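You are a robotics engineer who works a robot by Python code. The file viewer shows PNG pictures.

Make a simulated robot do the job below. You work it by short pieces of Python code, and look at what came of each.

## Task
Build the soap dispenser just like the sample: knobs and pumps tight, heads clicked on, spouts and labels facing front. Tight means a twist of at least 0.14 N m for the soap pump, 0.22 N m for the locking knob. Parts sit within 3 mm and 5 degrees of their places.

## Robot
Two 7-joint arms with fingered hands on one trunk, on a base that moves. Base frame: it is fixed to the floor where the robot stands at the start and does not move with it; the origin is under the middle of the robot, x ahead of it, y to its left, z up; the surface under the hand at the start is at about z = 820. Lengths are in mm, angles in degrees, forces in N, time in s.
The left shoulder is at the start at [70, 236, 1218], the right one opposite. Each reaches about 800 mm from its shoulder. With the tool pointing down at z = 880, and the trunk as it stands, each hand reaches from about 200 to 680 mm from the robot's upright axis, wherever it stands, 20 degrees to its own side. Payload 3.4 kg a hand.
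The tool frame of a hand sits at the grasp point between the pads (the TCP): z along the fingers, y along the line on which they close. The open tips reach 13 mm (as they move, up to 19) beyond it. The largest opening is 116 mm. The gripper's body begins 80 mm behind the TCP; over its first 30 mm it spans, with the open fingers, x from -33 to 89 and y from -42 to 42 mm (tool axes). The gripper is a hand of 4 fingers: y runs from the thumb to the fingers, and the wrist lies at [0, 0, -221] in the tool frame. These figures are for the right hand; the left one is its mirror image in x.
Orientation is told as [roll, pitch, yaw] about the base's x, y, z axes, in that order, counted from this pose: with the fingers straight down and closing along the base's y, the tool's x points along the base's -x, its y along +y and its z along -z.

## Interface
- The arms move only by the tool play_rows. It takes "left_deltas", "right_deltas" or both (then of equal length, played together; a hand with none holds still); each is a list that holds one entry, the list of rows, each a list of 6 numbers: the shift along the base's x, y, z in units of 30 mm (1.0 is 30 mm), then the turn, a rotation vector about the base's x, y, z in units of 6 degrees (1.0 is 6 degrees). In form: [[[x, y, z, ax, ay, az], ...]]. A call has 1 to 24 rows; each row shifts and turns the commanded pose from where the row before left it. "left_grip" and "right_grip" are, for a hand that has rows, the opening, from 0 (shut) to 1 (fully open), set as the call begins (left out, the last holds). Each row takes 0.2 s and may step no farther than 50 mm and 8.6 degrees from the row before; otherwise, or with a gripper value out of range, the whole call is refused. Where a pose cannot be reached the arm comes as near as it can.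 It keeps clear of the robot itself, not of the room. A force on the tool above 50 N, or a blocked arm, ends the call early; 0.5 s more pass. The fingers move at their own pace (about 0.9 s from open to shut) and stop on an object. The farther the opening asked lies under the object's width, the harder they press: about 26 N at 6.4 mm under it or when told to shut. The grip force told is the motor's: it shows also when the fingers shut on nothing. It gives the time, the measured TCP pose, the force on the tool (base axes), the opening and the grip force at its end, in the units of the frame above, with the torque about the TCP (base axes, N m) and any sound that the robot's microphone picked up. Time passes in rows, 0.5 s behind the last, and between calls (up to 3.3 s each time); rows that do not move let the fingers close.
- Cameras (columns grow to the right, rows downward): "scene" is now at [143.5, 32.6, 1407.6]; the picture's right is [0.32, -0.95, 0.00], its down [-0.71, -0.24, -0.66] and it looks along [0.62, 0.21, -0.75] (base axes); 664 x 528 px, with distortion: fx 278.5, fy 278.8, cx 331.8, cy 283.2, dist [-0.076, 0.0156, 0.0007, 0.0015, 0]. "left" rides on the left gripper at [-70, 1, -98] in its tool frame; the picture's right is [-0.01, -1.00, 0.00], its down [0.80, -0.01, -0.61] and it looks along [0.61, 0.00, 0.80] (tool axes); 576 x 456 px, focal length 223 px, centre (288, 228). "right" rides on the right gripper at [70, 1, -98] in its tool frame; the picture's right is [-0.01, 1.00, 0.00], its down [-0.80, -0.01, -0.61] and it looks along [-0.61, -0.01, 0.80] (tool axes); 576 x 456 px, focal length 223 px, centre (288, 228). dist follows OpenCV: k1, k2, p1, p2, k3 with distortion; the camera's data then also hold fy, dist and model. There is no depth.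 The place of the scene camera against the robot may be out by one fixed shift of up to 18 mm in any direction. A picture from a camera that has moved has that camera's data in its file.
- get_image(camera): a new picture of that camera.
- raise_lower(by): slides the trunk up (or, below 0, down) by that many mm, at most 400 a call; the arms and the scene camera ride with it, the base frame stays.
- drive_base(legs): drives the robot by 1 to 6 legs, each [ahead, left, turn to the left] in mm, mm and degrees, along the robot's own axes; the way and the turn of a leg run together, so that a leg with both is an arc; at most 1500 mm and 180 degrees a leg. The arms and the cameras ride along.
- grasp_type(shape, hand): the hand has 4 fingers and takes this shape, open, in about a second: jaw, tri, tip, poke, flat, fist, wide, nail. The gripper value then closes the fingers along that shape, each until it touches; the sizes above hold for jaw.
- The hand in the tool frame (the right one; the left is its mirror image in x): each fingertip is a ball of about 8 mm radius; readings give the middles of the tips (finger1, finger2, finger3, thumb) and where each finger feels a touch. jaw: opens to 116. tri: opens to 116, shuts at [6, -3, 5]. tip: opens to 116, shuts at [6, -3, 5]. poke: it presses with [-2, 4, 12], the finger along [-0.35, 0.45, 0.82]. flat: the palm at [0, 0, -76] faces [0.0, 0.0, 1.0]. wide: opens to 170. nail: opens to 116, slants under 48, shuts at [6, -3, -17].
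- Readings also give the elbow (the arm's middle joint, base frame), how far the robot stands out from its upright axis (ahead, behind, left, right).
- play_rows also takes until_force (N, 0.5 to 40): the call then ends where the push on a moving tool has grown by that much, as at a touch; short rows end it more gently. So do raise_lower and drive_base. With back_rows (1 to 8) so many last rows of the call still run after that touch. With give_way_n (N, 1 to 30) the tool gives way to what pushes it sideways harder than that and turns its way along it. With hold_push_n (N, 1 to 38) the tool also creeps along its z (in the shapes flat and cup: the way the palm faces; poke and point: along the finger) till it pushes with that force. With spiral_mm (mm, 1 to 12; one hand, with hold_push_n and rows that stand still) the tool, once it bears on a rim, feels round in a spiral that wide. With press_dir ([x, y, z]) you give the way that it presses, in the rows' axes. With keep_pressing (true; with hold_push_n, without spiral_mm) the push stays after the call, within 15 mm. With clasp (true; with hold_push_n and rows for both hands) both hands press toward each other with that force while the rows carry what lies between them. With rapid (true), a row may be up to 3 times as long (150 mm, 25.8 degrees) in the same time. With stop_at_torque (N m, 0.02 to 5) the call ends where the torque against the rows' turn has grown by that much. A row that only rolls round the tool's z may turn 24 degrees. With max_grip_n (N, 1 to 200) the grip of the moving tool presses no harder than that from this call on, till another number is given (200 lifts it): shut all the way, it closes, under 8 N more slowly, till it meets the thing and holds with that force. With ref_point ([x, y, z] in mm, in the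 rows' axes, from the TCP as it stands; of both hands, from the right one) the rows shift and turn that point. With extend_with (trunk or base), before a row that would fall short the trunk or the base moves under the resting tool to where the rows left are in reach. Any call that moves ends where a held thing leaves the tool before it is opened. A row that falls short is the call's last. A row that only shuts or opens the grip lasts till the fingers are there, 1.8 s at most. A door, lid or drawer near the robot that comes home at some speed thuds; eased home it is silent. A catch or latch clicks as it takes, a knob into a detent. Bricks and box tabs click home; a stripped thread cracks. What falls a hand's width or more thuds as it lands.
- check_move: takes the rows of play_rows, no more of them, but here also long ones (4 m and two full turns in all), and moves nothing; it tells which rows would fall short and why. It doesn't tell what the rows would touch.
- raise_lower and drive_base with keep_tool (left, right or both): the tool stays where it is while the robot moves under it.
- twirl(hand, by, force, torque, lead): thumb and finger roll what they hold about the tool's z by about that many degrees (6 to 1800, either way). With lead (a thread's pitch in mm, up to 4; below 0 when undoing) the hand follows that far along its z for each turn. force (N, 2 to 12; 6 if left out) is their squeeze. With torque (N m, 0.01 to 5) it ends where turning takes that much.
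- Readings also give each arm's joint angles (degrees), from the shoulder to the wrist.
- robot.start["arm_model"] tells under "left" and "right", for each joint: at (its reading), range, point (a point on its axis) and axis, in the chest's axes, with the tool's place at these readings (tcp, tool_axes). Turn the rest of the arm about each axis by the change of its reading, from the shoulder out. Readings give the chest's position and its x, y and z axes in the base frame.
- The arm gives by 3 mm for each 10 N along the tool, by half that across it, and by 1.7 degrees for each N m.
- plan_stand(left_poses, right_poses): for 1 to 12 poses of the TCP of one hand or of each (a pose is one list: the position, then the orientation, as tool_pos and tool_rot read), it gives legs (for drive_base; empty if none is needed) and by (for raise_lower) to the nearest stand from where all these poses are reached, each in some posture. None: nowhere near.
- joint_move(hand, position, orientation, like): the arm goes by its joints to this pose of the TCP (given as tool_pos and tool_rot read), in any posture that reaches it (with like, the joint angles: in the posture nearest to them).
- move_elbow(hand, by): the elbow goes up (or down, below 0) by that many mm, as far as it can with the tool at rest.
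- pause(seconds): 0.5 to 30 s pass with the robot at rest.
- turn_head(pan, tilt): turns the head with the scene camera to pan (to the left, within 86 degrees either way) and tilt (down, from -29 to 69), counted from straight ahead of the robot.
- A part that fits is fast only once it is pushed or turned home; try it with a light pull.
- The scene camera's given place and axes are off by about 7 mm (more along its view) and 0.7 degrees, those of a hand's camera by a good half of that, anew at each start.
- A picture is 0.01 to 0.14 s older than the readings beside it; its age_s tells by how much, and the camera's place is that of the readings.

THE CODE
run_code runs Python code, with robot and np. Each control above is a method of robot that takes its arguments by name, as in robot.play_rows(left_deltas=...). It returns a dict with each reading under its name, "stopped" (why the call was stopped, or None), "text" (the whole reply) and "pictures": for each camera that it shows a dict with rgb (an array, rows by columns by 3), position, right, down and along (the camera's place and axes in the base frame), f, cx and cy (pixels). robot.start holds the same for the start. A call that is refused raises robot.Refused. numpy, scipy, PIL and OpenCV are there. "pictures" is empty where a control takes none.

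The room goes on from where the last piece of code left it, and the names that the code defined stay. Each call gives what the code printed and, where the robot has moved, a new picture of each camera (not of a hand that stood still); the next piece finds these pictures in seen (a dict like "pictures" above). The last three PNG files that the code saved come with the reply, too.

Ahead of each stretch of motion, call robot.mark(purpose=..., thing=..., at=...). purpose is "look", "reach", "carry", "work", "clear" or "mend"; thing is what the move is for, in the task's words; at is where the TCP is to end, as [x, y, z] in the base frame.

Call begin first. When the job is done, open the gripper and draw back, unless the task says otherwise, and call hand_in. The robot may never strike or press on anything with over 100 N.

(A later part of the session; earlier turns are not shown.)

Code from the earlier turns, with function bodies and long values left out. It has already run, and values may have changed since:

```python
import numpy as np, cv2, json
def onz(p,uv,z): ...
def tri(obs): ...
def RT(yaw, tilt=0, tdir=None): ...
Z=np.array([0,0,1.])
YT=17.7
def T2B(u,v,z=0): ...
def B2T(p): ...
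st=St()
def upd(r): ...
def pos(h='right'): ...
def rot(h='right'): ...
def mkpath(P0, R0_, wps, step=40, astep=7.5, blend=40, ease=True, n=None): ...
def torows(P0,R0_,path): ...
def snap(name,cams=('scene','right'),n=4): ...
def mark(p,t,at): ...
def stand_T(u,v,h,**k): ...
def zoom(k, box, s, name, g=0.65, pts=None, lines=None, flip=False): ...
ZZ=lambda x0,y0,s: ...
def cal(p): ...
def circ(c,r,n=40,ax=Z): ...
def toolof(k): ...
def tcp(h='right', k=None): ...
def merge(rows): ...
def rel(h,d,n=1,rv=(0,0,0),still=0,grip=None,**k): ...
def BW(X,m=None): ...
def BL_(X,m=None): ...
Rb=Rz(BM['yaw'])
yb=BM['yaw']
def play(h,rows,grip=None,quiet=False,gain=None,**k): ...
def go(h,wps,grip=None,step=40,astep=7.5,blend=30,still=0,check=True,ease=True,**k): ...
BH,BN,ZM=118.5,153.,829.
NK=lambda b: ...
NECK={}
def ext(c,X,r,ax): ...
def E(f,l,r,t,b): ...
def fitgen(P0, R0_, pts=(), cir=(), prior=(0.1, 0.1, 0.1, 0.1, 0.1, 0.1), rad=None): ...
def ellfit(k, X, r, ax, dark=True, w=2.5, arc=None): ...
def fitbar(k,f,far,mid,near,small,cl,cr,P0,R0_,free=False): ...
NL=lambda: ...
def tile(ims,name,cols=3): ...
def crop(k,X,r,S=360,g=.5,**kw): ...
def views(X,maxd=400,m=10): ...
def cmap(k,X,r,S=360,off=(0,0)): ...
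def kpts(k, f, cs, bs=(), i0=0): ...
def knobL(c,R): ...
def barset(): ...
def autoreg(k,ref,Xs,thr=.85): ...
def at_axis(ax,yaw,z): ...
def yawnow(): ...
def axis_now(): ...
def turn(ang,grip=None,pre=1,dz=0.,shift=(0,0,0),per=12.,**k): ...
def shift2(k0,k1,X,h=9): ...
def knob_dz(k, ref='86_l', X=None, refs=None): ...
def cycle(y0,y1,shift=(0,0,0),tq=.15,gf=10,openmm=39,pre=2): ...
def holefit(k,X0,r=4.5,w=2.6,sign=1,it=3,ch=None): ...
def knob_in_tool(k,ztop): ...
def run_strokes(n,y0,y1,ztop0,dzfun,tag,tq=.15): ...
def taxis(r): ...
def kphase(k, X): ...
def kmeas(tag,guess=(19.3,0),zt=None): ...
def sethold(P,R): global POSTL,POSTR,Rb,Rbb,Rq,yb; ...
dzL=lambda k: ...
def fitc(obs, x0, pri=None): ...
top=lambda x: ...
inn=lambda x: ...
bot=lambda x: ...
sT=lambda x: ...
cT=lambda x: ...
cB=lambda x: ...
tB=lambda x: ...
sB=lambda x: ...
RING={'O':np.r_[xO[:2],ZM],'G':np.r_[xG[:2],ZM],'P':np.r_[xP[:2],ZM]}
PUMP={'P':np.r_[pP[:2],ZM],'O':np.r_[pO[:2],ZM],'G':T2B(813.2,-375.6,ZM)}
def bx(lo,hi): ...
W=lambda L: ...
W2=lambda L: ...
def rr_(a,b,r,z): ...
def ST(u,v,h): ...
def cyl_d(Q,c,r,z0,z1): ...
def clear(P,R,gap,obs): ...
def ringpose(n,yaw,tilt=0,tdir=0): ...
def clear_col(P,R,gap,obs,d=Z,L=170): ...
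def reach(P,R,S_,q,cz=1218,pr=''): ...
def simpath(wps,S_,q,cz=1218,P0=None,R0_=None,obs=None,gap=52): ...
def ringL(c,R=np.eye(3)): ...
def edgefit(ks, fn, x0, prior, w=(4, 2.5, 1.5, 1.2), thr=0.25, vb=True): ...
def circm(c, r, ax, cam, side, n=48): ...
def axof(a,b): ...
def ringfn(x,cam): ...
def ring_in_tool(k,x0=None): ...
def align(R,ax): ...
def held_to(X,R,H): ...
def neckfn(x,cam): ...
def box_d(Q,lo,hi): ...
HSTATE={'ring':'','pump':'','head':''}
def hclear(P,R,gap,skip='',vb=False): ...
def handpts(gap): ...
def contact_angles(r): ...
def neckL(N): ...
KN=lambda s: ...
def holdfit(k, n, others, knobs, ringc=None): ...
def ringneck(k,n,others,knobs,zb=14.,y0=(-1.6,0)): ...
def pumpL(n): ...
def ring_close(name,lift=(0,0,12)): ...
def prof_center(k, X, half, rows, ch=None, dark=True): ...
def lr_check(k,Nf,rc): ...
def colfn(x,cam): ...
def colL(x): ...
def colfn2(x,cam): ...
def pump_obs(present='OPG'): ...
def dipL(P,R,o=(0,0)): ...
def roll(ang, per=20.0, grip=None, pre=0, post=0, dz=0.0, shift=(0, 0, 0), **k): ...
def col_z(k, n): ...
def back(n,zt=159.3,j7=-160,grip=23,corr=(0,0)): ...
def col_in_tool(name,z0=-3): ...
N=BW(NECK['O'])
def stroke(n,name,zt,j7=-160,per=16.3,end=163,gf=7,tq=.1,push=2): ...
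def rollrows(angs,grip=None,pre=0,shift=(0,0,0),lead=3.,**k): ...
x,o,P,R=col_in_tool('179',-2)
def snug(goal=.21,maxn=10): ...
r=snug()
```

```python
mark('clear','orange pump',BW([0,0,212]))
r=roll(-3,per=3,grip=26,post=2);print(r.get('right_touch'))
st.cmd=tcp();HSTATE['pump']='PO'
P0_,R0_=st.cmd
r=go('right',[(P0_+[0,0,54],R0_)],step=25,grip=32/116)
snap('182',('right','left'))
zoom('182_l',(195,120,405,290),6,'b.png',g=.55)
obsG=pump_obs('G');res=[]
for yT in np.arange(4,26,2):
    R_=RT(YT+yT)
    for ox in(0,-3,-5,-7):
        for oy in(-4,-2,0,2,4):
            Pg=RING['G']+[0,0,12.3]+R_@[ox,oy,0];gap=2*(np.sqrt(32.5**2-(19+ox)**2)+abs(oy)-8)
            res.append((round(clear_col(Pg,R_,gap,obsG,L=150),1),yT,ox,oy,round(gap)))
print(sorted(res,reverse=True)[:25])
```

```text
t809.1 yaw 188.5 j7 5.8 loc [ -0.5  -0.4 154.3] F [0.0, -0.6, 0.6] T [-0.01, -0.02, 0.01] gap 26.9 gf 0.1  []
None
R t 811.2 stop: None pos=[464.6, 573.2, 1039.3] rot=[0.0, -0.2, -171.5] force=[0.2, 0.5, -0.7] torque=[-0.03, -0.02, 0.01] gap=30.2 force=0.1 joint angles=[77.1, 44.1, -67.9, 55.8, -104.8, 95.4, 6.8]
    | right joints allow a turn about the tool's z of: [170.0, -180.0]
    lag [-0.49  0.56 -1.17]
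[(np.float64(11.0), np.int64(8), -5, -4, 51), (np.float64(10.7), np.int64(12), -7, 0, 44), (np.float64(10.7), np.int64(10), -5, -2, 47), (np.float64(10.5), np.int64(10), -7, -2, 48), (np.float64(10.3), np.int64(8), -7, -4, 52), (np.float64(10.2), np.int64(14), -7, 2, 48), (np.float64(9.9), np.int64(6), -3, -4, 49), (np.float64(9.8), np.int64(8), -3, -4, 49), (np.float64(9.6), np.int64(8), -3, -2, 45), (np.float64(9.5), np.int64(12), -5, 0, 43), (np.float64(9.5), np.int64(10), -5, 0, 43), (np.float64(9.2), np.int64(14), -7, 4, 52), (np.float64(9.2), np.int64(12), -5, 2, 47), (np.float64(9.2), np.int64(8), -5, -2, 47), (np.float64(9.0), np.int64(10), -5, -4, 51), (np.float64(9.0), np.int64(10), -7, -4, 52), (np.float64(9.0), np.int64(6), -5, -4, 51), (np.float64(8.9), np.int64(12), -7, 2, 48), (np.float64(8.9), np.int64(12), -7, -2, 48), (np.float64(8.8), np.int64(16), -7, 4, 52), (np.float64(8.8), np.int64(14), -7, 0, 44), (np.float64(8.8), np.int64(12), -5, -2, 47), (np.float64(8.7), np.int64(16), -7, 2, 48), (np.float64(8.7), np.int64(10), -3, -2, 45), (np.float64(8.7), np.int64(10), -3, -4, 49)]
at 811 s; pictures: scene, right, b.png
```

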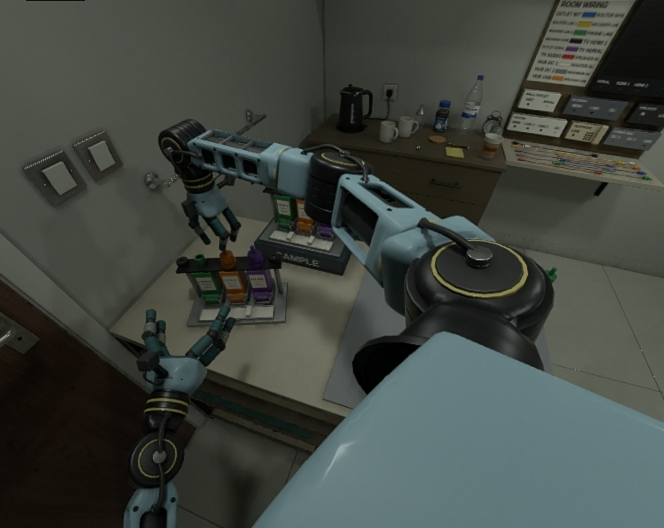

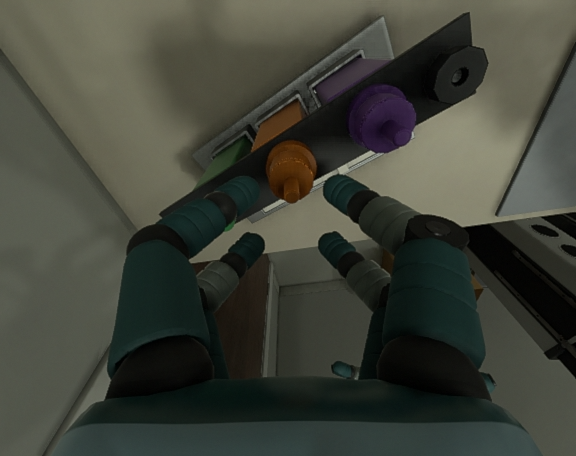

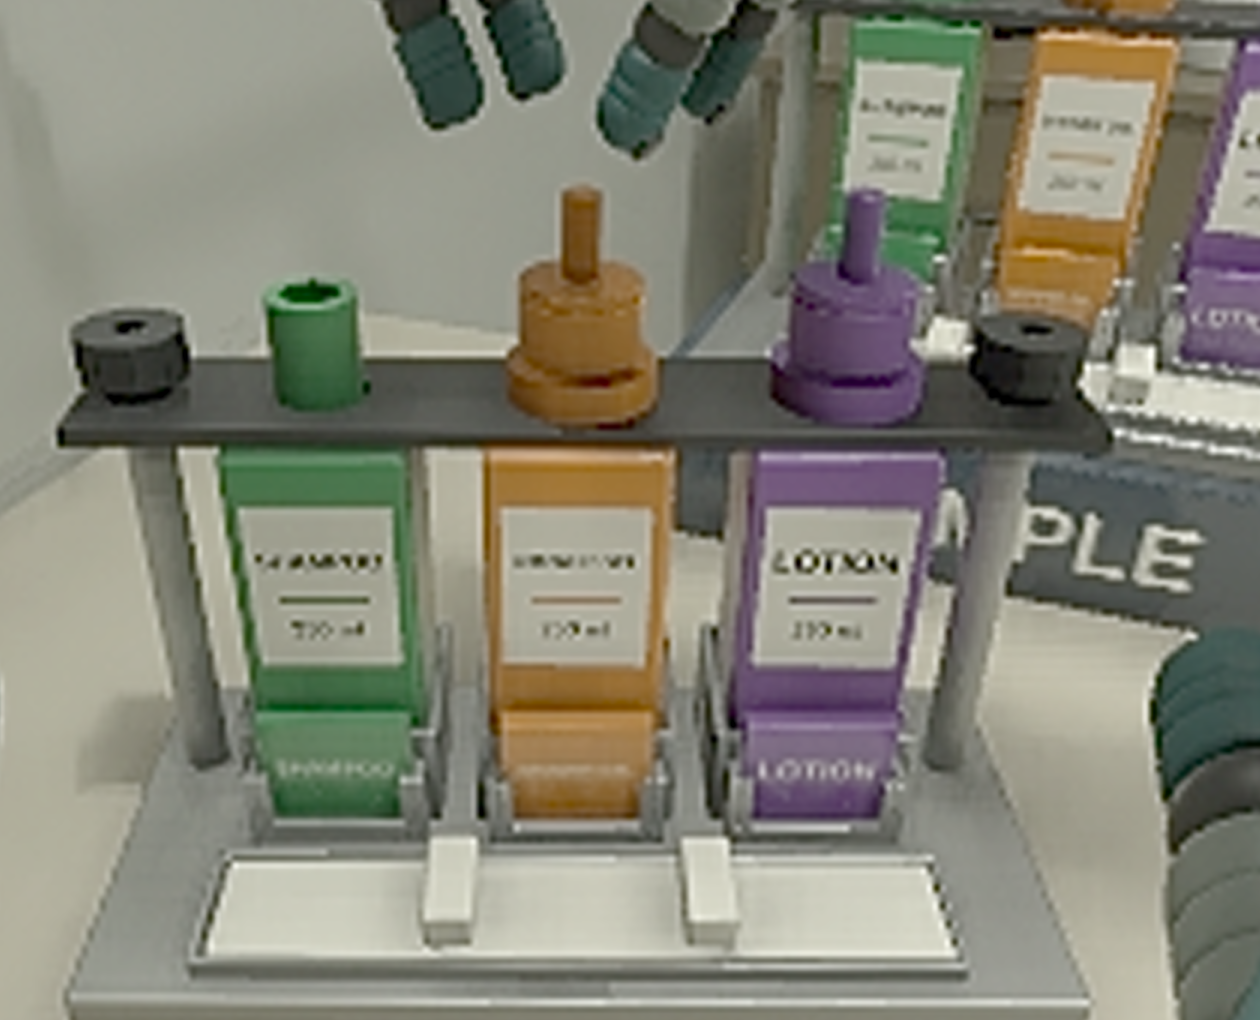

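```python
RgG=RT(YT+11);offG=RgG@[-4,-1.5,0];PgG=RING['G']+[0,0,12.3]+offG
mark('reach','green ring',PgG)
wp=[(T2B(690,210,1052),RT(YT+128)),(T2B(790,-60,1052),RT(YT+68)),(T2B(850,-262,1040),RT(YT+20)),(np.r_[PgG[:2],1022],RgG)]
P0_,R0_=st.cmd;path=mkpath(P0_,R0_,wp+[(np.r_[PgG[:2],985],RgG)],step=30,astep=7,blend=50,ease=False)
print(min(clear(p,r_,44,obsG) for p,r_ in path),min(hclear(p,r_,44) for p,r_ in path[:10]))
print(robot.check_move(right_deltas=[merge(torows(P0_,R0_,path))])['text'][:300])
r=go('right',wp,step=46,astep=8.3,blend=50,grip=44/116)
snap('183',('right',));P,R=toolof('183_r')
def tubeL(n): return [(circ(np.r_[PUMP[n][:2],z],11),(0,255,0)) for z in(ZM,973.5)]
zoom('183_r',(0,0,576,456),2,'a.png',g=.5,lines=ringL(RING['G'])+tubeL('P')+tubeL('O')+pumpL('G'))
```

```text
16.03140991794209 (np.float64(12.6), 'stemP')
every row is in reach
right fingertips at the last pose, as now bent (base frame): [[900.0, -30.0, 980.0], [933.0, -12.0, 980.0], [956.0, -54.0, 980.0], [924.0, -72.0, 980.0]]
R t 816.7 stop: None pos=[927.4, -43.3, 1023.0] rot=[-0.2, 0.2, 28.6] force=[-0.1, -0.1, 0.9] torque=[0.04, -0.01, 0.0] gap=42.6 force=0.1 joint angles=[76.1, 123.3, -109.4, 39.7, -60.8, 77.1, 69.1]
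    | right joints allow a turn about the tool's z of: [110.0, -240.0]
    lag [-0.49 -1.11  1.69]
at 817 s; pictures: scene, right, a.png
```

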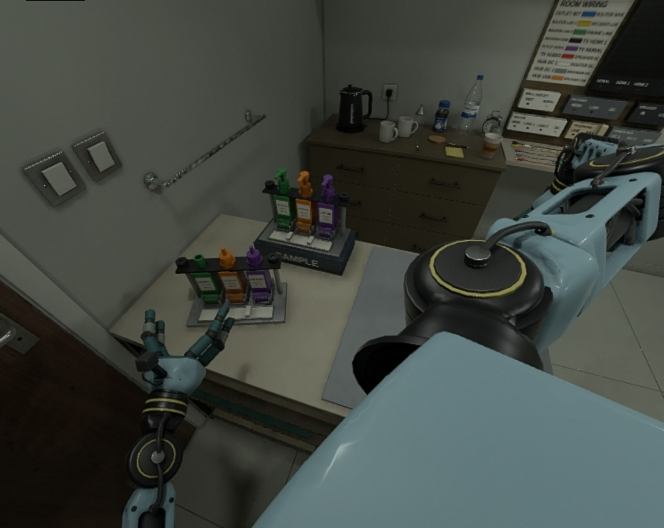

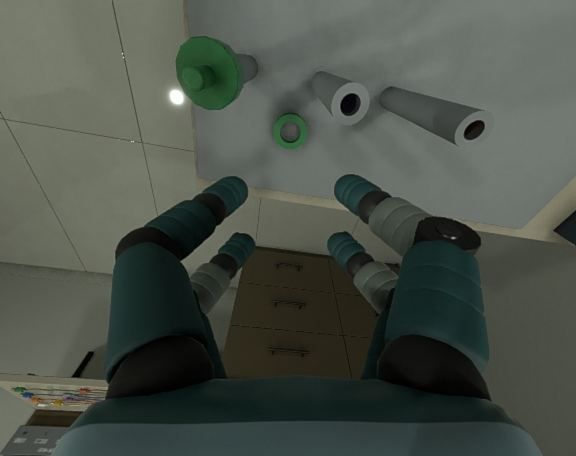

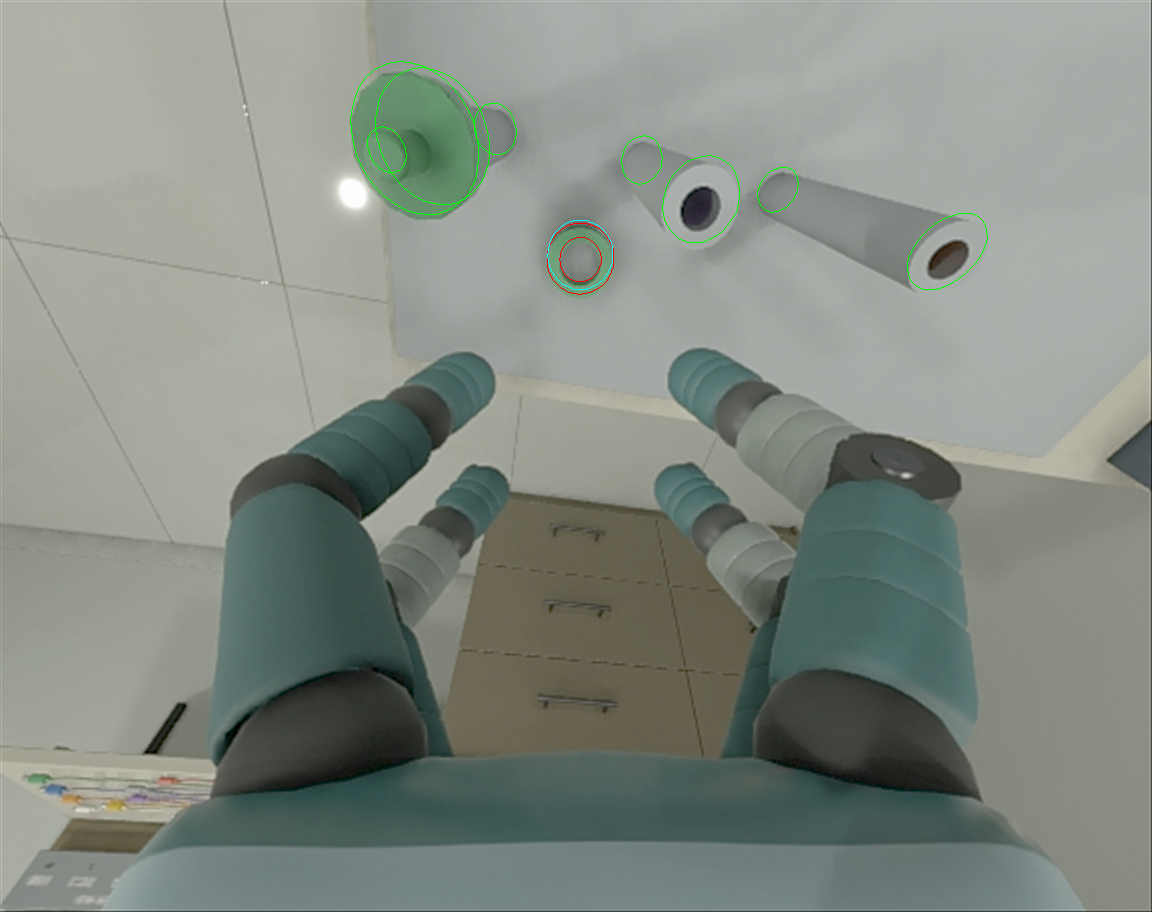

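```python
def scene_G(k):
    tp=edgefit(k,lambda x,cam:[circm(np.r_[x[:2],973.5],11,Z,cam,0,48),circm(np.r_[x[:2],973.5],5.5,Z,cam,0,32)],PUMP['P'][:2],[.01,.01],w=(5,3,1.5,1.2))
    cg=edgefit(k,colfn2,np.r_[PUMP['G'][:2],977,20,22],[.01,.01,2,2,2],w=(5,3,1.5,1.2))
    rg=edgefit(k,ringfn,np.r_[RING['G'][:2],828.5,0,0],[.01,.01,3,3,3],w=(4,3,1.5,1.2));return tp,cg,rg
tp,cg,rg=scene_G('183_r');P,R=toolof('183_r')
for nm,X in[('tubeP',np.r_[tp,973.5]),('collarG',cg[:3]),('ring',rg[:3])]: print(nm,(R.T@(X-P)).round(1),'plumb',(RgG.T@(X-P)).round(1))
obs=[(np.r_[tp,0],11,ZM,973.5),(cg,11,ZM,973.5),(cg,16.6,956,978),(cg,4.8,977,1000)]
for ox in(0,-1,-2,-3):
    print(ox,[(oy,round(clear_col(np.r_[P[:2],841.3]+RgG@[ox,oy,0],R,44,obs,L=170),1)) for oy in(-3,-2,-1,0,1,2)])
```

```text
edgefit [866.   -35.25] n 78 med 0.16
edgefit [ 890.68 -111.66  977.59   19.97   22.58] n 81 med 0.22
edgefit [925.57 -41.92 828.49   0.     0.  ] n 129 med 0.11
tubeP [49.6 35.6 51.1] plumb [49.8 35.5 50.9]
collarG [ 64.7 -43.3  47.2] plumb [ 64.9 -43.4  46.8]
ring [ -0.1   1.4 195.9] plumb [  0.8   1.  195.9]
0 [(-3, np.float64(6.4)), (-2, np.float64(6.6)), (-1, np.float64(6.8)), (0, np.float64(6.7)), (1, np.float64(6.6)), (2, np.float64(6.4))]
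-1 [(-3, np.float64(7.4)), (-2, np.float64(7.6)), (-1, np.float64(7.8)), (0, np.float64(7.7)), (1, np.float64(7.6)), (2, np.float64(7.4))]
-2 [(-3, np.float64(8.0)), (-2, np.float64(8.5)), (-1, np.float64(8.7)), (0, np.float64(8.7)), (1, np.float64(8.6)), (2, np.float64(8.4))]
-3 [(-3, np.float64(8.0)), (-2, np.float64(9.0)), (-1, np.float64(9.7)), (0, np.float64(9.7)), (1, np.float64(9.5)), (2, np.float64(9.4))]
at 817 s; pictures: none, as the robot has not moved
```

```python
r=rel('right',RgG@[-2.5,-.3,8],1)
r=robot.raise_lower(by=-146,until_force=3);upd(r);print(r['time'],r['stopped'],r['right_tool_pos'],r['right_tool_rot'],r['right_contact_force'],r['left_tool_pos']);st.cmd=tcp()
snap('184',('right','scene'));P,R=toolof('184_r')
x=edgefit('184_r',ringfn,np.r_[rg[:2],828,0,0],[.01,.01,1,.3,.3],w=(7,3,1.5,1.2));print('ring in tool (plumb)',RgG.T@(x[:3]-P))
zoom('184_r',(0,0,576,456),1.6,'a.png',g=.5,lines=ringL(x[:3]))
```

```text
R t 817.5 stop: None pos=[929.2, -42.0, 1016.0] rot=[-0.1, 0.2, 28.6] force=[0.3, 0.0, -0.6] torque=[-0.02, -0.04, -0.02] gap=42.6 force=0.1 joint angles=[78.5, 121.5, -111.8, 36.5, -60.6, 77.0, 67.8]
    | right joints allow a turn about the tool's z of: [110.0, -240.0]
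    lag [-0.58 -1.27  0.53]
827.1 None [929.3, -42.7, 870.7] [0.0, 0.4, 28.7] [-0.1, 0.0, -0.7] [283.2, 427.5, 899.5]
edgefit [924.66 -44.32 827.8   -0.03   0.03] n 134 med 0.12
ring in tool (plumb) [ 5.14  1.53 41.62]
at 827 s; pictures: scene, right, left, a.png
```

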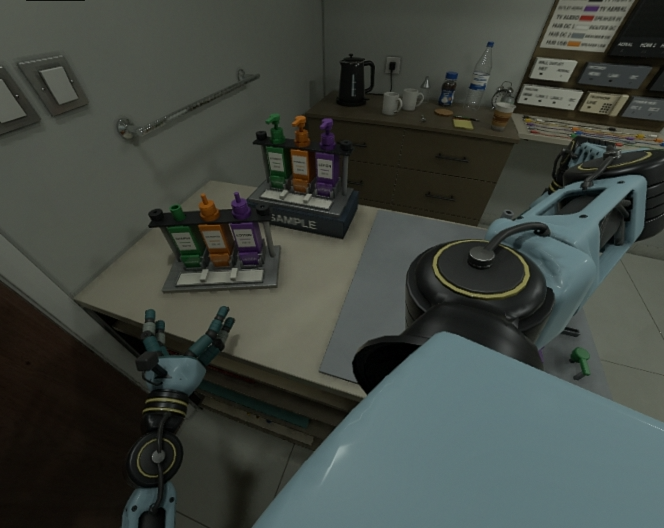

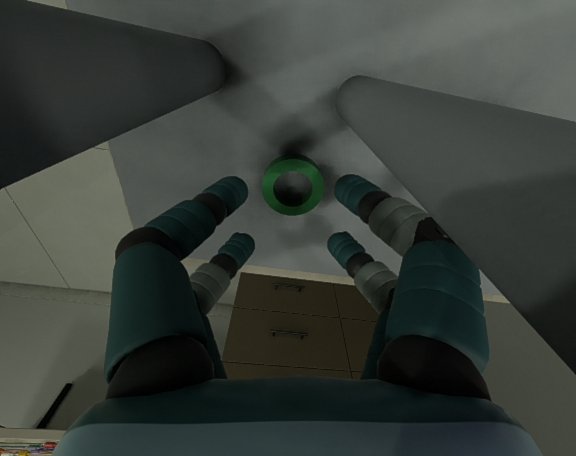

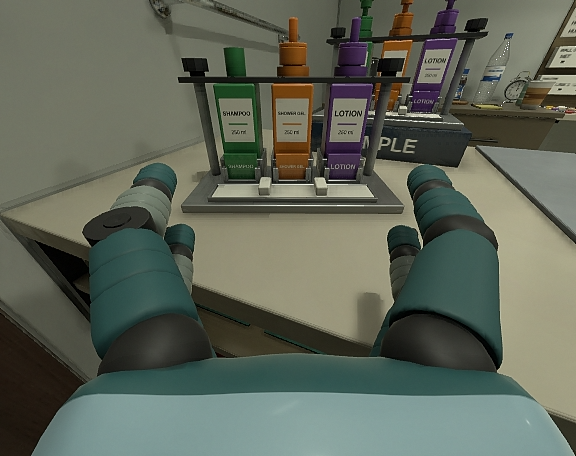

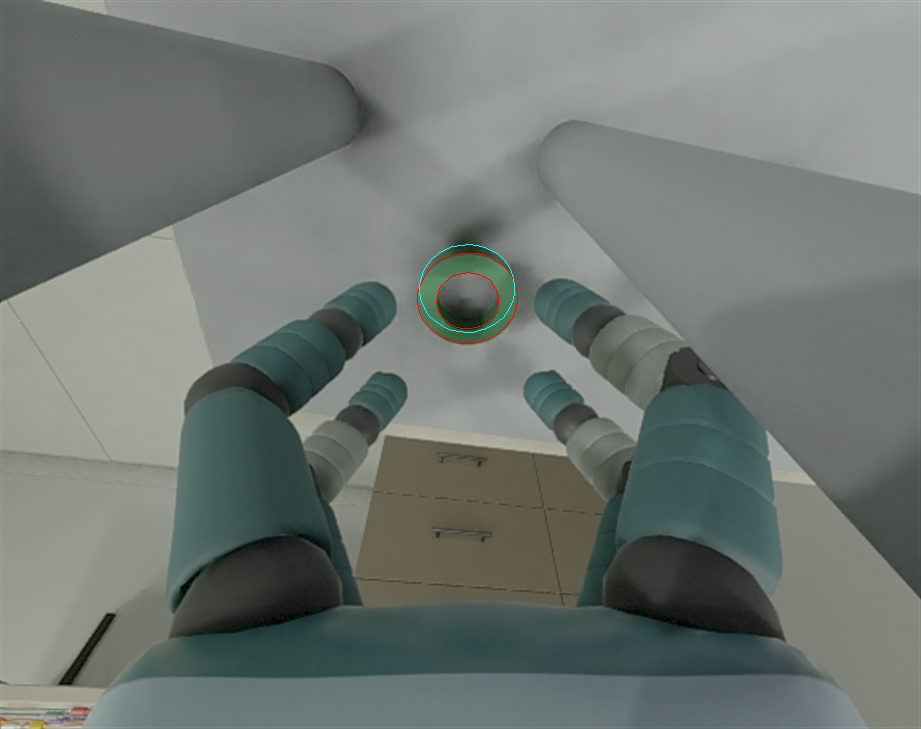

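```python
rows=[np.r_[RgG@[2.,.6,6]/30,0,0,0].tolist()]+[[0,0,-6/30,0,0,0]]*3+[[0,0,-3/30,0,0,0]]*3
r=play('right',rows,until_force=3.)
snap('185',('right',));P,R=toolof('185_r');print('tool',P)
x=edgefit('185_r',ringfn,np.r_[x[:3],0,0],[.01,.01,.01,.3,.3]);print('ring in tool',R.T@(x[:3]-P),r['right_fingertips'])
zoom('185_r',(170,120,410,300),4,'a.png',g=.5,lines=ringL(x[:3]))
```

```text
R t 829.3 stop: stopped in row 7 (right hand): the force on the tool changed by as much as was asked; the commanded pose now lies on the row's line, as far along as the tool got pos=[927.9, -43.1, 842.6] rot=[-0.3, 0.3, 28.7] force=[0.5, -1.3, 0.2] torque=[0.0, -0.05, 0.0] gap=43.3 force=0.0 joint angles=[83.5, 120.5, -117.7, 35.5, -60.4, 74.3, 67.5]
    | right_touch: [-, -, [-23.1, -33.2, 13.5], -]
    | right joints allow a turn about the tool's z of: [110.0, -240.0]
    | stopped in row 7 (right hand): the force on the tool changed by as much as was asked; the commanded pose now lies on the row's line, as far along as the tool got
tool [928.47 -42.91 841.55]
edgefit [925.6  -43.35 827.68  -0.47   0.2 ] n 135 med 0.11
ring in tool [ 2.64  1.03 13.89] [[19.1, 29.6, 4.3], [-18.4, 30.6, 5.1], [-18.2, -29.9, 5.4], [17.5, -29.5, 5.2]]
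at 829 s; pictures: scene, right, a.png
```

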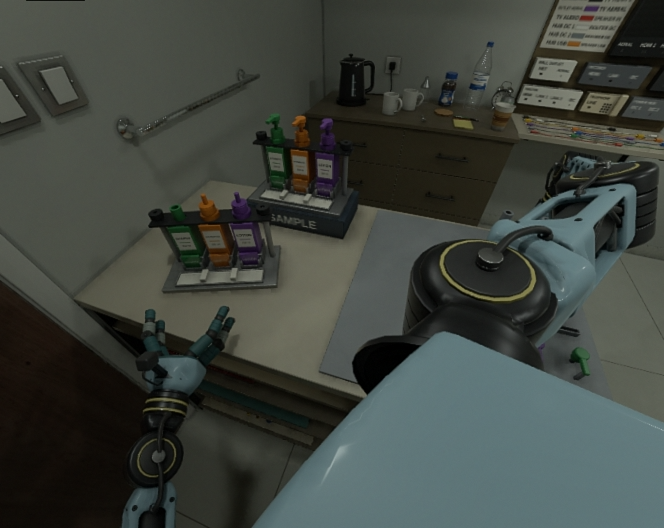

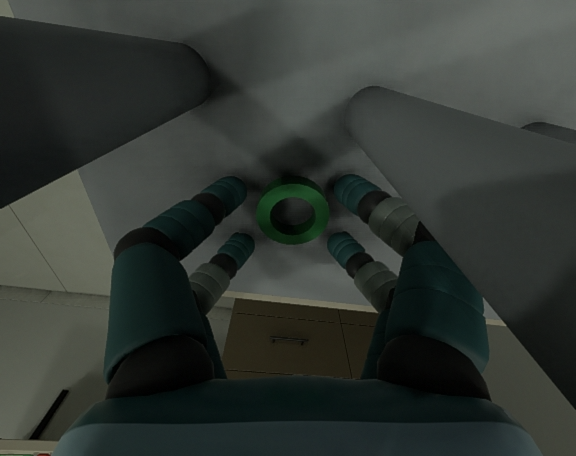

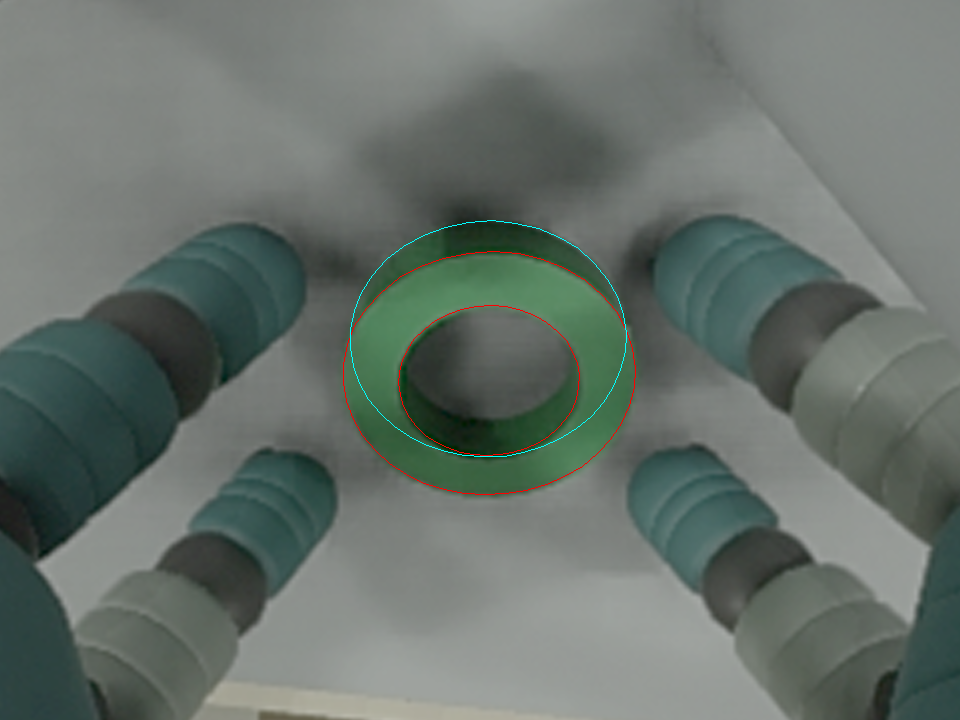

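```python
r=play('right',[[0]*6]*3,hold_push_n=3.5)
r=play('right',[[0]*6]*2,grip=8/116,hold_push_n=3.5,max_grip_n=4.5);print(r['right_fingertips'])
mark('carry','green ring',BW(NECK['G'])+[0,0,-16])
r=rel('right',[0,0,13],2);print(r['right_fingertips'],contact_angles(r))
snap('186',('right',));P,R=toolof('186_r')
x=edgefit('186_r',ringfn,np.r_[P+R@[1,0,13.3],0,0],[.01,.01,.01,.1,.1]);print('ring in tool',R.T@(x[:3]-P),P)
zoom('186_r',(235,165,345,275),6,'a.png',g=.5,lines=ringL(x[:3]))
```

```text
R t 830.1 stop: None pos=[927.6, -43.6, 842.4] rot=[-0.4, 0.2, 28.7] force=[2.1, 0.5, 4.4] torque=[-0.04, -0.05, -0.03] gap=43.6 force=0.0 joint angles=[83.7, 120.5, -117.9, 35.6, -60.4, 74.1, 67.4]
    | left_mean force: [0.01, -0.38, -0.14]
    | right_mean force: [0.58, 0.35, 1.66]
    | right_touch: [[16.3, 31.5, 13.9], [-19.9, 31.5, 12.3], [-20.1, -32.9, 14.3], [21.5, -33.3, 14.2]]
    | right joints allow a turn about the tool's z of: [110.0, -240.0]
R t 831.2 stop: None pos=[928.0, -42.0, 842.0] rot=[-0.2, 0.3, 28.8] force=[-0.8, 0.4, 3.1] torque=[0.09, -0.04, 0.04] gap=18.8 force=4.5 joint angles=[83.8, 120.4, -118.0, 35.2, -60.3, 74.3, 67.2]
    | left_mean force: [-0.14, 0.43, 0.12]
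    | right_mean force: [0.31, -0.8, 4.58]
    | right_touch: [[14.8, 13.0, 5.0], [-16.9, 16.1, 7.7], [-14.5, -11.3, 3.8], [13.2, -13.0, 5.0]]
    | right joints allow a turn about the tool's z of: [110.0, -240.0]
[[19.5, 17.3, 4.5], [-19.4, 18.9, 4.1], [-19.7, -17.2, 4.1], [19.4, -16.3, 4.2]]
R t 832.2 stop: None pos=[927.4, -43.0, 853.3] rot=[-0.2, 0.3, 28.8] force=[0.5, 0.8, -0.8] torque=[0.0, 0.0, 0.02] gap=18.8 force=4.9 joint angles=[80.8, 121.2, -115.2, 36.6, -60.1, 75.2, 67.7]
    | right_touch: [[15.4, 12.8, 3.4], [-13.9, 14.2, 4.1], [-14.6, -12.3, 4.2], [14.2, -12.7, 4.5]]
    | right joints allow a turn about the tool's z of: [110.0, -240.0]
    lag [-0.86 -0.21 -2.03]
[[19.5, 17.3, 4.5], [-19.4, 18.9, 4.1], [-19.3, -16.3, 3.7], [19.4, -16.3, 4.2]] [(-1.1, 6.1), (0.0, 7.2), (0.5, 6.2), (0.3, 6.3)]
edgefit [927.36 -42.03 839.12  -0.47   0.52] n 123 med 0.17
ring in tool [-0.36  0.51 13.63] [927.35 -42.58 852.75]
at 832 s; pictures: scene, right, a.png
```

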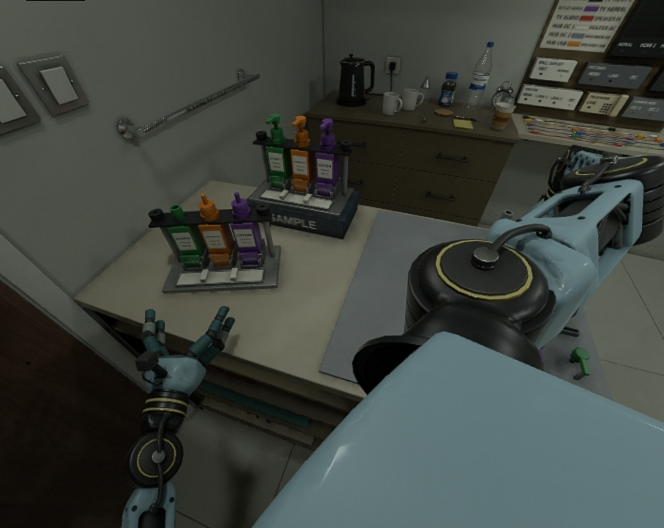

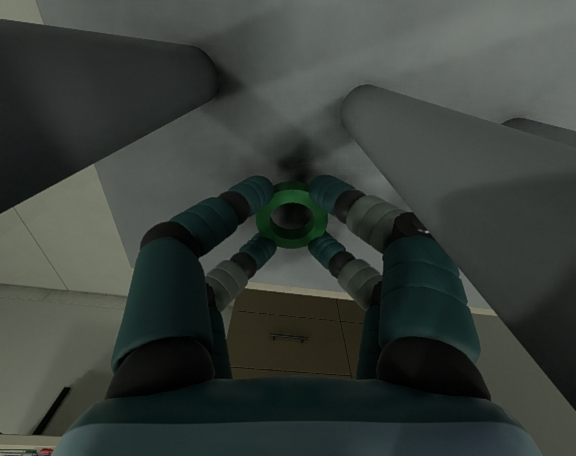

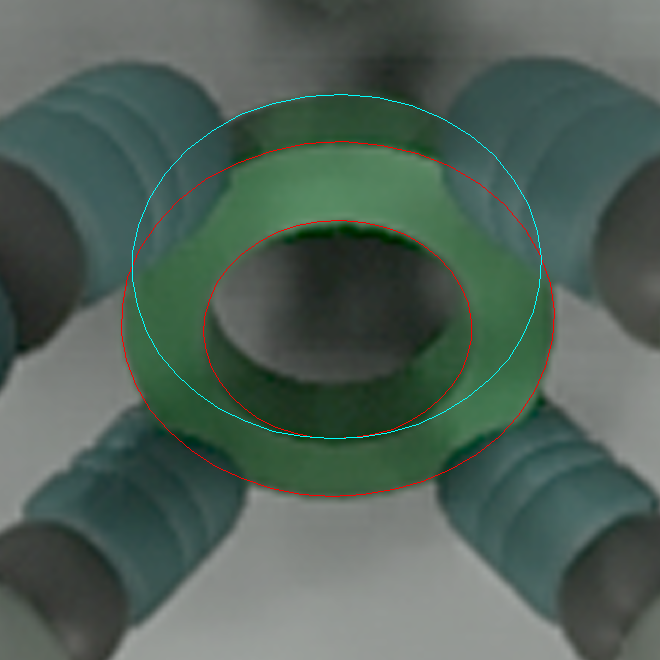

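```python
RIT=(np.array([-.2,.4,13.4]),np.array([0,0,-1.]))
r=robot.raise_lower(by=142);upd(r);print(r['stopped'],r['right_tool_pos'],contact_angles(r))
if r['stopped'] or None in contact_angles(r): raise Exception('check')
r=stand_T(118,-55,78.3);st.cmd=tcp();print(contact_angles(r),B2T(pos('right')))
snap('187',('right',));o,x=ring_in_tool('187_r')
if abs(o[0][2]-13.4)>1.6: raise Exception('check grip')
N=BW(NECK['G']);Pa,Ra=held_to(N+[0,0,10],RT(yb+90),RIT)
wp=[(T2B(850,-230,1025),RT(YT+20)),(T2B(780,-30,1045),RT(YT+52)),(T2B(680,200,1050),RT(YT+90)),(BW([-8,-40,216]),Ra),(BW([-2,45,208]),Ra),(Pa+[0,0,12],Ra),(Pa,Ra)]
P0_,R0_=st.cmd;path=mkpath(P0_,R0_,wp,step=8,astep=7,blend=30,ease=False);print(min(hclear(p,r_,20,skip='G') for p,r_ in path),min(clear(p,r_,20,obsG) for p,r_ in path))
r=go('right',wp,step=42,blend=30);print(contact_angles(r))
snap('188',('right','left'));o,x=ring_in_tool('188_r');P,R=toolof('188_r');rc=P+R@RIT[0]
tile([crop('188_r',rc+[0,0,-4],28,S=700,lines=ringL(rc)+neckL(N)),crop('188_r',rc+[0,0,-4],28,S=700),crop('188_l',rc,36,S=700,lines=ringL(rc)+neckL(N)),crop('188_l',rc,36,S=700)],'a.png',2)
print((N-rc)@Rb);lr_check('188_l',N,rc)
```

```text
None [928.3, -42.3, 994.7] [(-0.2, 6.1), (0.4, 7.1), (0.0, 6.4), (0.2, 7.3)]
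drive None [131.3 -15.4  96. ] T [120.4  -54.59]
[(-0.9, 6.2), (-0.3, 7.6), (-0.2, 4.5), (-0.6, 6.4)] [ 870.24 -284.03  995.3 ]
edgefit [916.03  -4.97 979.11  -0.43  -1.31] n 126 med 0.24
ring in tool [-0.59  0.19 14.07] [ 0.03 -0.02 -1.  ] tilt [-0.4 -1.3]
(np.float64(15.2), 'stemO') 27.591145944195816
R t 840.5 stop: stopped in row 19 (right hand): the held thing left the tool; the commanded pose is now the measured one pos=[491.6, 529.9, 1049.2] rot=[0.4, 0.1, 127.4] force=[0.8, -1.3, 0.2] torque=[0.06, 0.03, 0.0] gap=10.9 force=4.8 joint angles=[63.7, 63.0, -55.1, 83.2, -102.7, 99.7, 74.3]
    | right joints allow a turn about the tool's z of: [100.0, -240.0]
    | heard: thud
    | stopped in row 19 (right hand): the held thing left the tool; the commanded pose is now the measured one
[None, None, None, None]
edgefit [ 485.16  540.25 1023.54   -0.54  -11.71] n 85 med 0.29
ring in tool [-9.32 -1.02 24.6 ] [ 0.16  0.14 -0.98] tilt [ -0.5 -11.7]
[  6.84 115.13 -48.25]
left cam: neck (np.float64(0.27), np.float64(23.42)) fingers outer (np.float64(0.82), np.float64(55.96)) inner (np.float64(0.23), np.float64(24.78)) => neck - hand b -0.26
at 842 s; pictures: scene, right, left, a.png
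```

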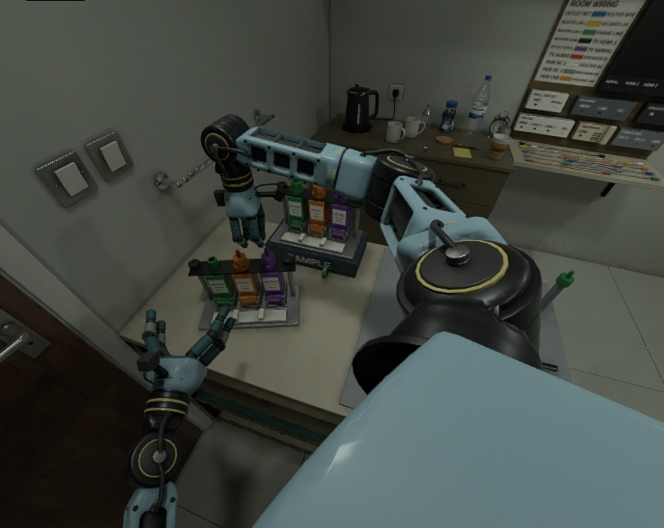

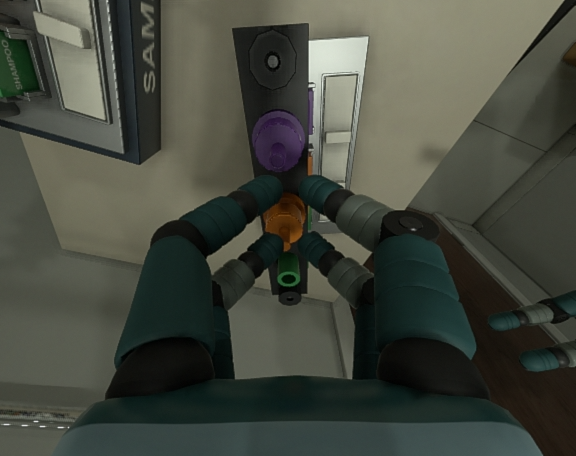

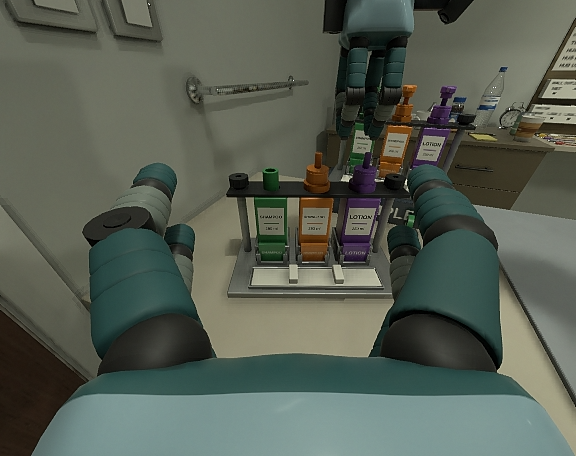

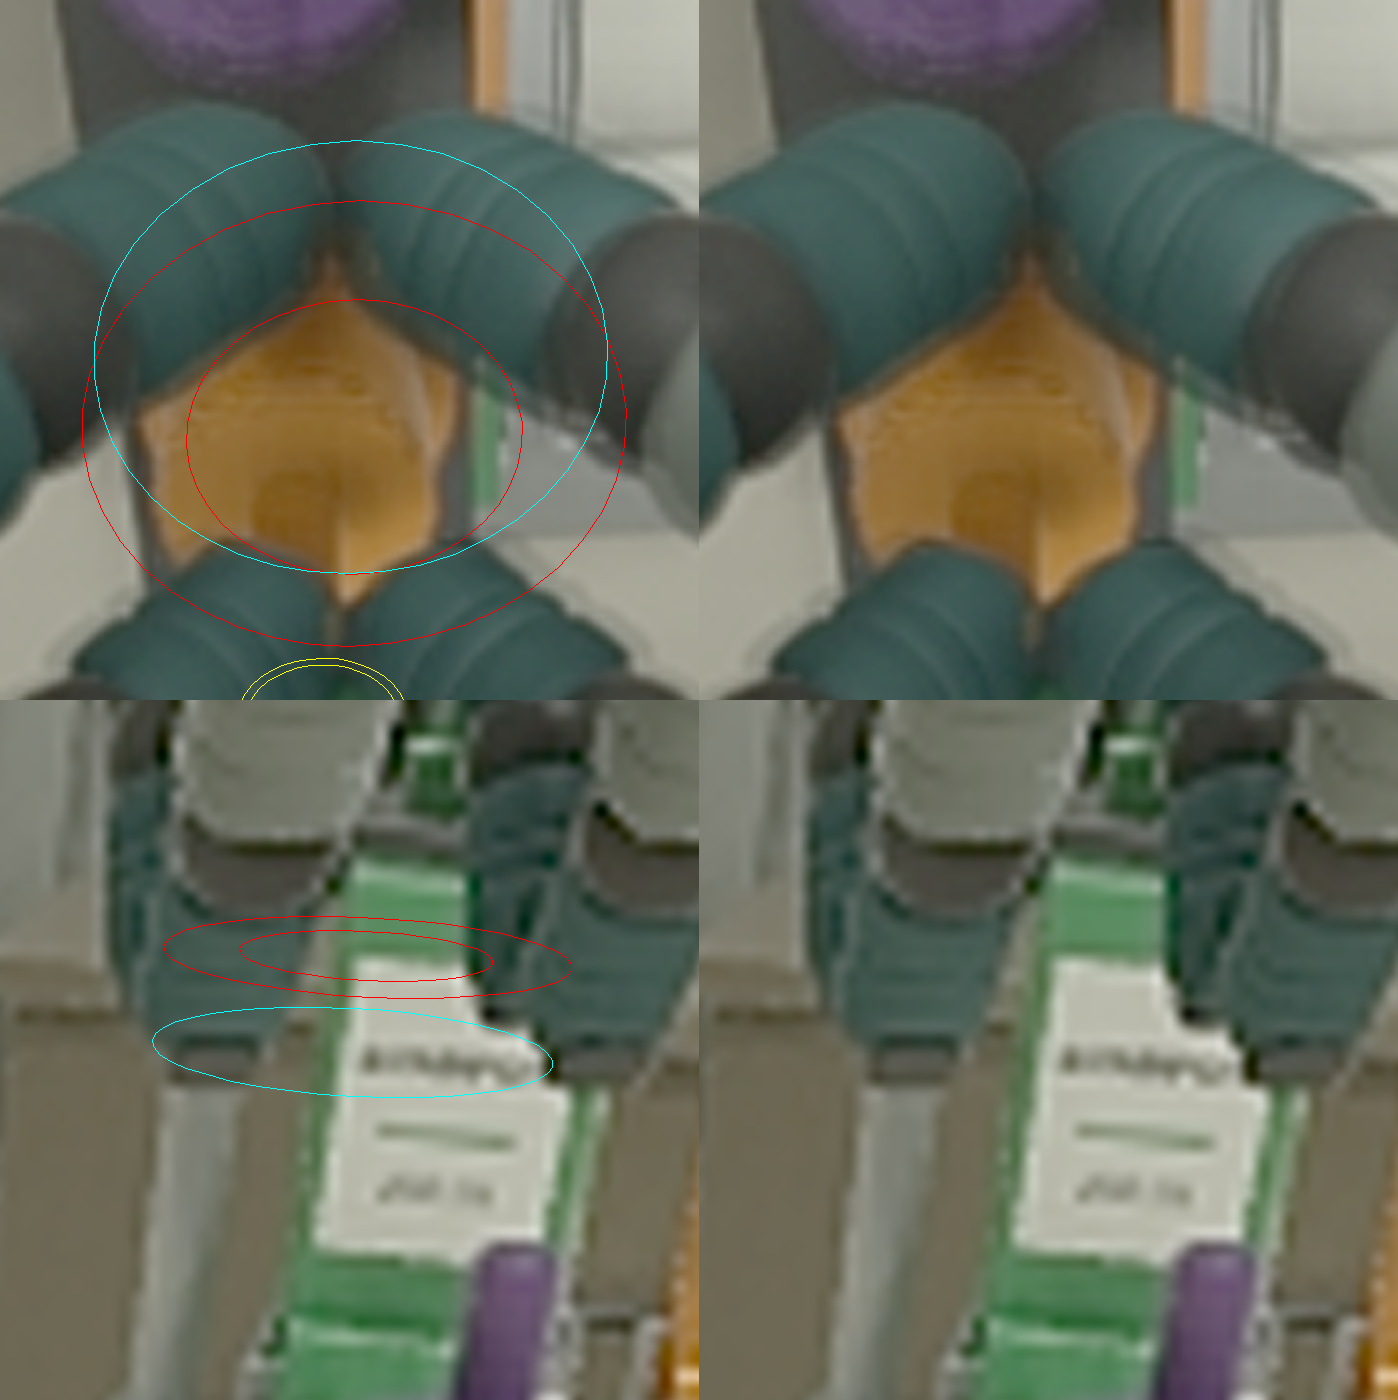

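```python
snap('189',('right','left','scene'))
tile([zoom('189_s',(270,225,390,315),6,None,g=.5),zoom('189_l',(350,180,470,270),6,None,g=.5),zoom('188_l',(350,180,470,270),6,None,g=.5),zoom('189_r',(0,0,576,456),1.2,None,g=.5)],'a.png',2)
```

```text
at 842 s; pictures: a.png
```

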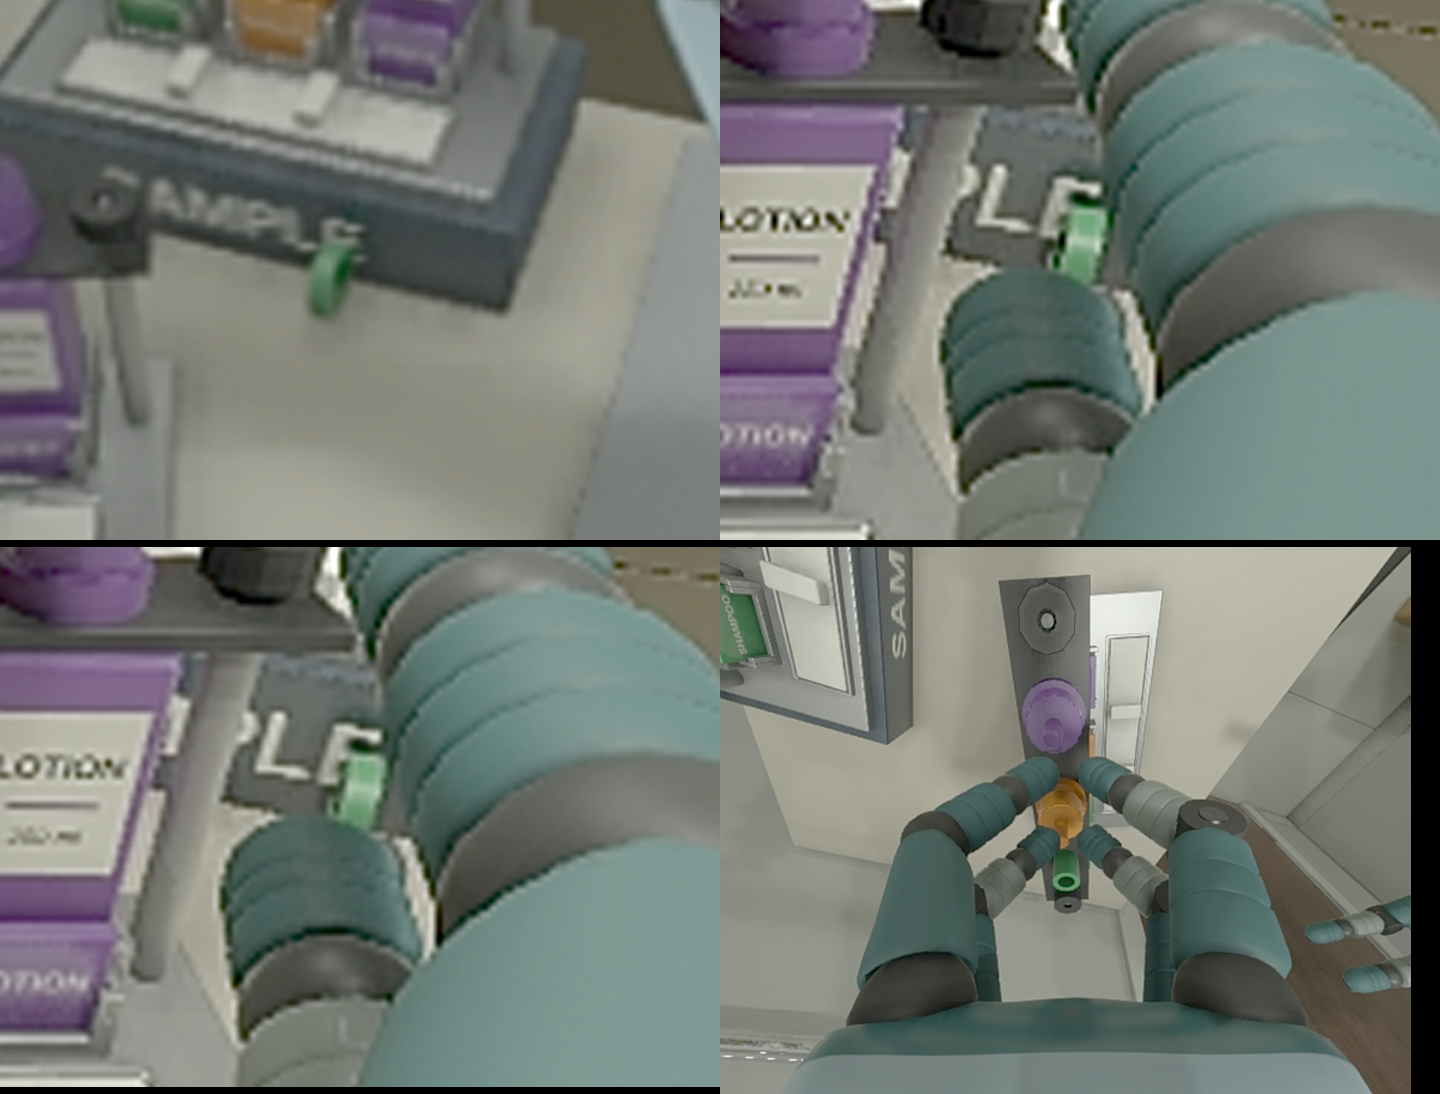

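```python
fs=ZZ(270,225,6);fl=ZZ(350,180,6)
cs,cl=cal('189_s'),cal('189_l')
X=onz(cs,[fs(329,278)],841);print('scene on z',B2T(X),B2T(onz(cl,[fl(1084-720,250)],841)),B2T(tri([(cs,fs(329,278)),(cl,fl(1084-720,250))])[0]))
print('plinth FR bottom',B2T(onz(cs,[fs(507,311)],820.5)),'front bottom',B2T(onz(cs,[fs(160,237)],820.5)))
cr=cal('189_r');print('plinth from hand cam',B2T(onz(cr,[[160.5,149]],820.5)),B2T(onz(cr,[[160.5,5]],820.5)))
c0=cal('131_r');print(B2T(onz(c0,[[220,110]],820.5)),B2T(onz(c0,[[312,245]],820.5)))
for z in(868,872,876): print(z,B2T(onz(c0,[[213,141]],z)),B2T(onz(cr,[[140,163]],z)),B2T(onz(cs,[fs(513,237)],z)))
zoom('131_r',(100,90,340,380),4,'a.png',g=.5)
```

```text
scene on z [770.42 231.94 841.  ] [779.18 228.48 841.  ] [765.33 230.53 847.77]
plinth FR bottom [795.4  143.86 820.5 ] front bottom [789.75 335.14 820.5 ]
plinth from hand cam [788.83 445.2  820.5 ] [788.56 290.46 820.5 ]
[792.61 148.7  820.5 ] [820.75 509.07 820.5 ]
868 [797.41 154.2  868.  ] [793.48 449.13 868.  ] [801.17 145.4  868.  ]
872 [794.72 152.28 872.  ] [791.47 446.83 872.  ] [797.14 144.61 872.  ]
876 [792.03 150.37 876.  ] [789.47 444.54 876.  ] [793.12 143.81 876.  ]
at 842 s; pictures: a.png
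```

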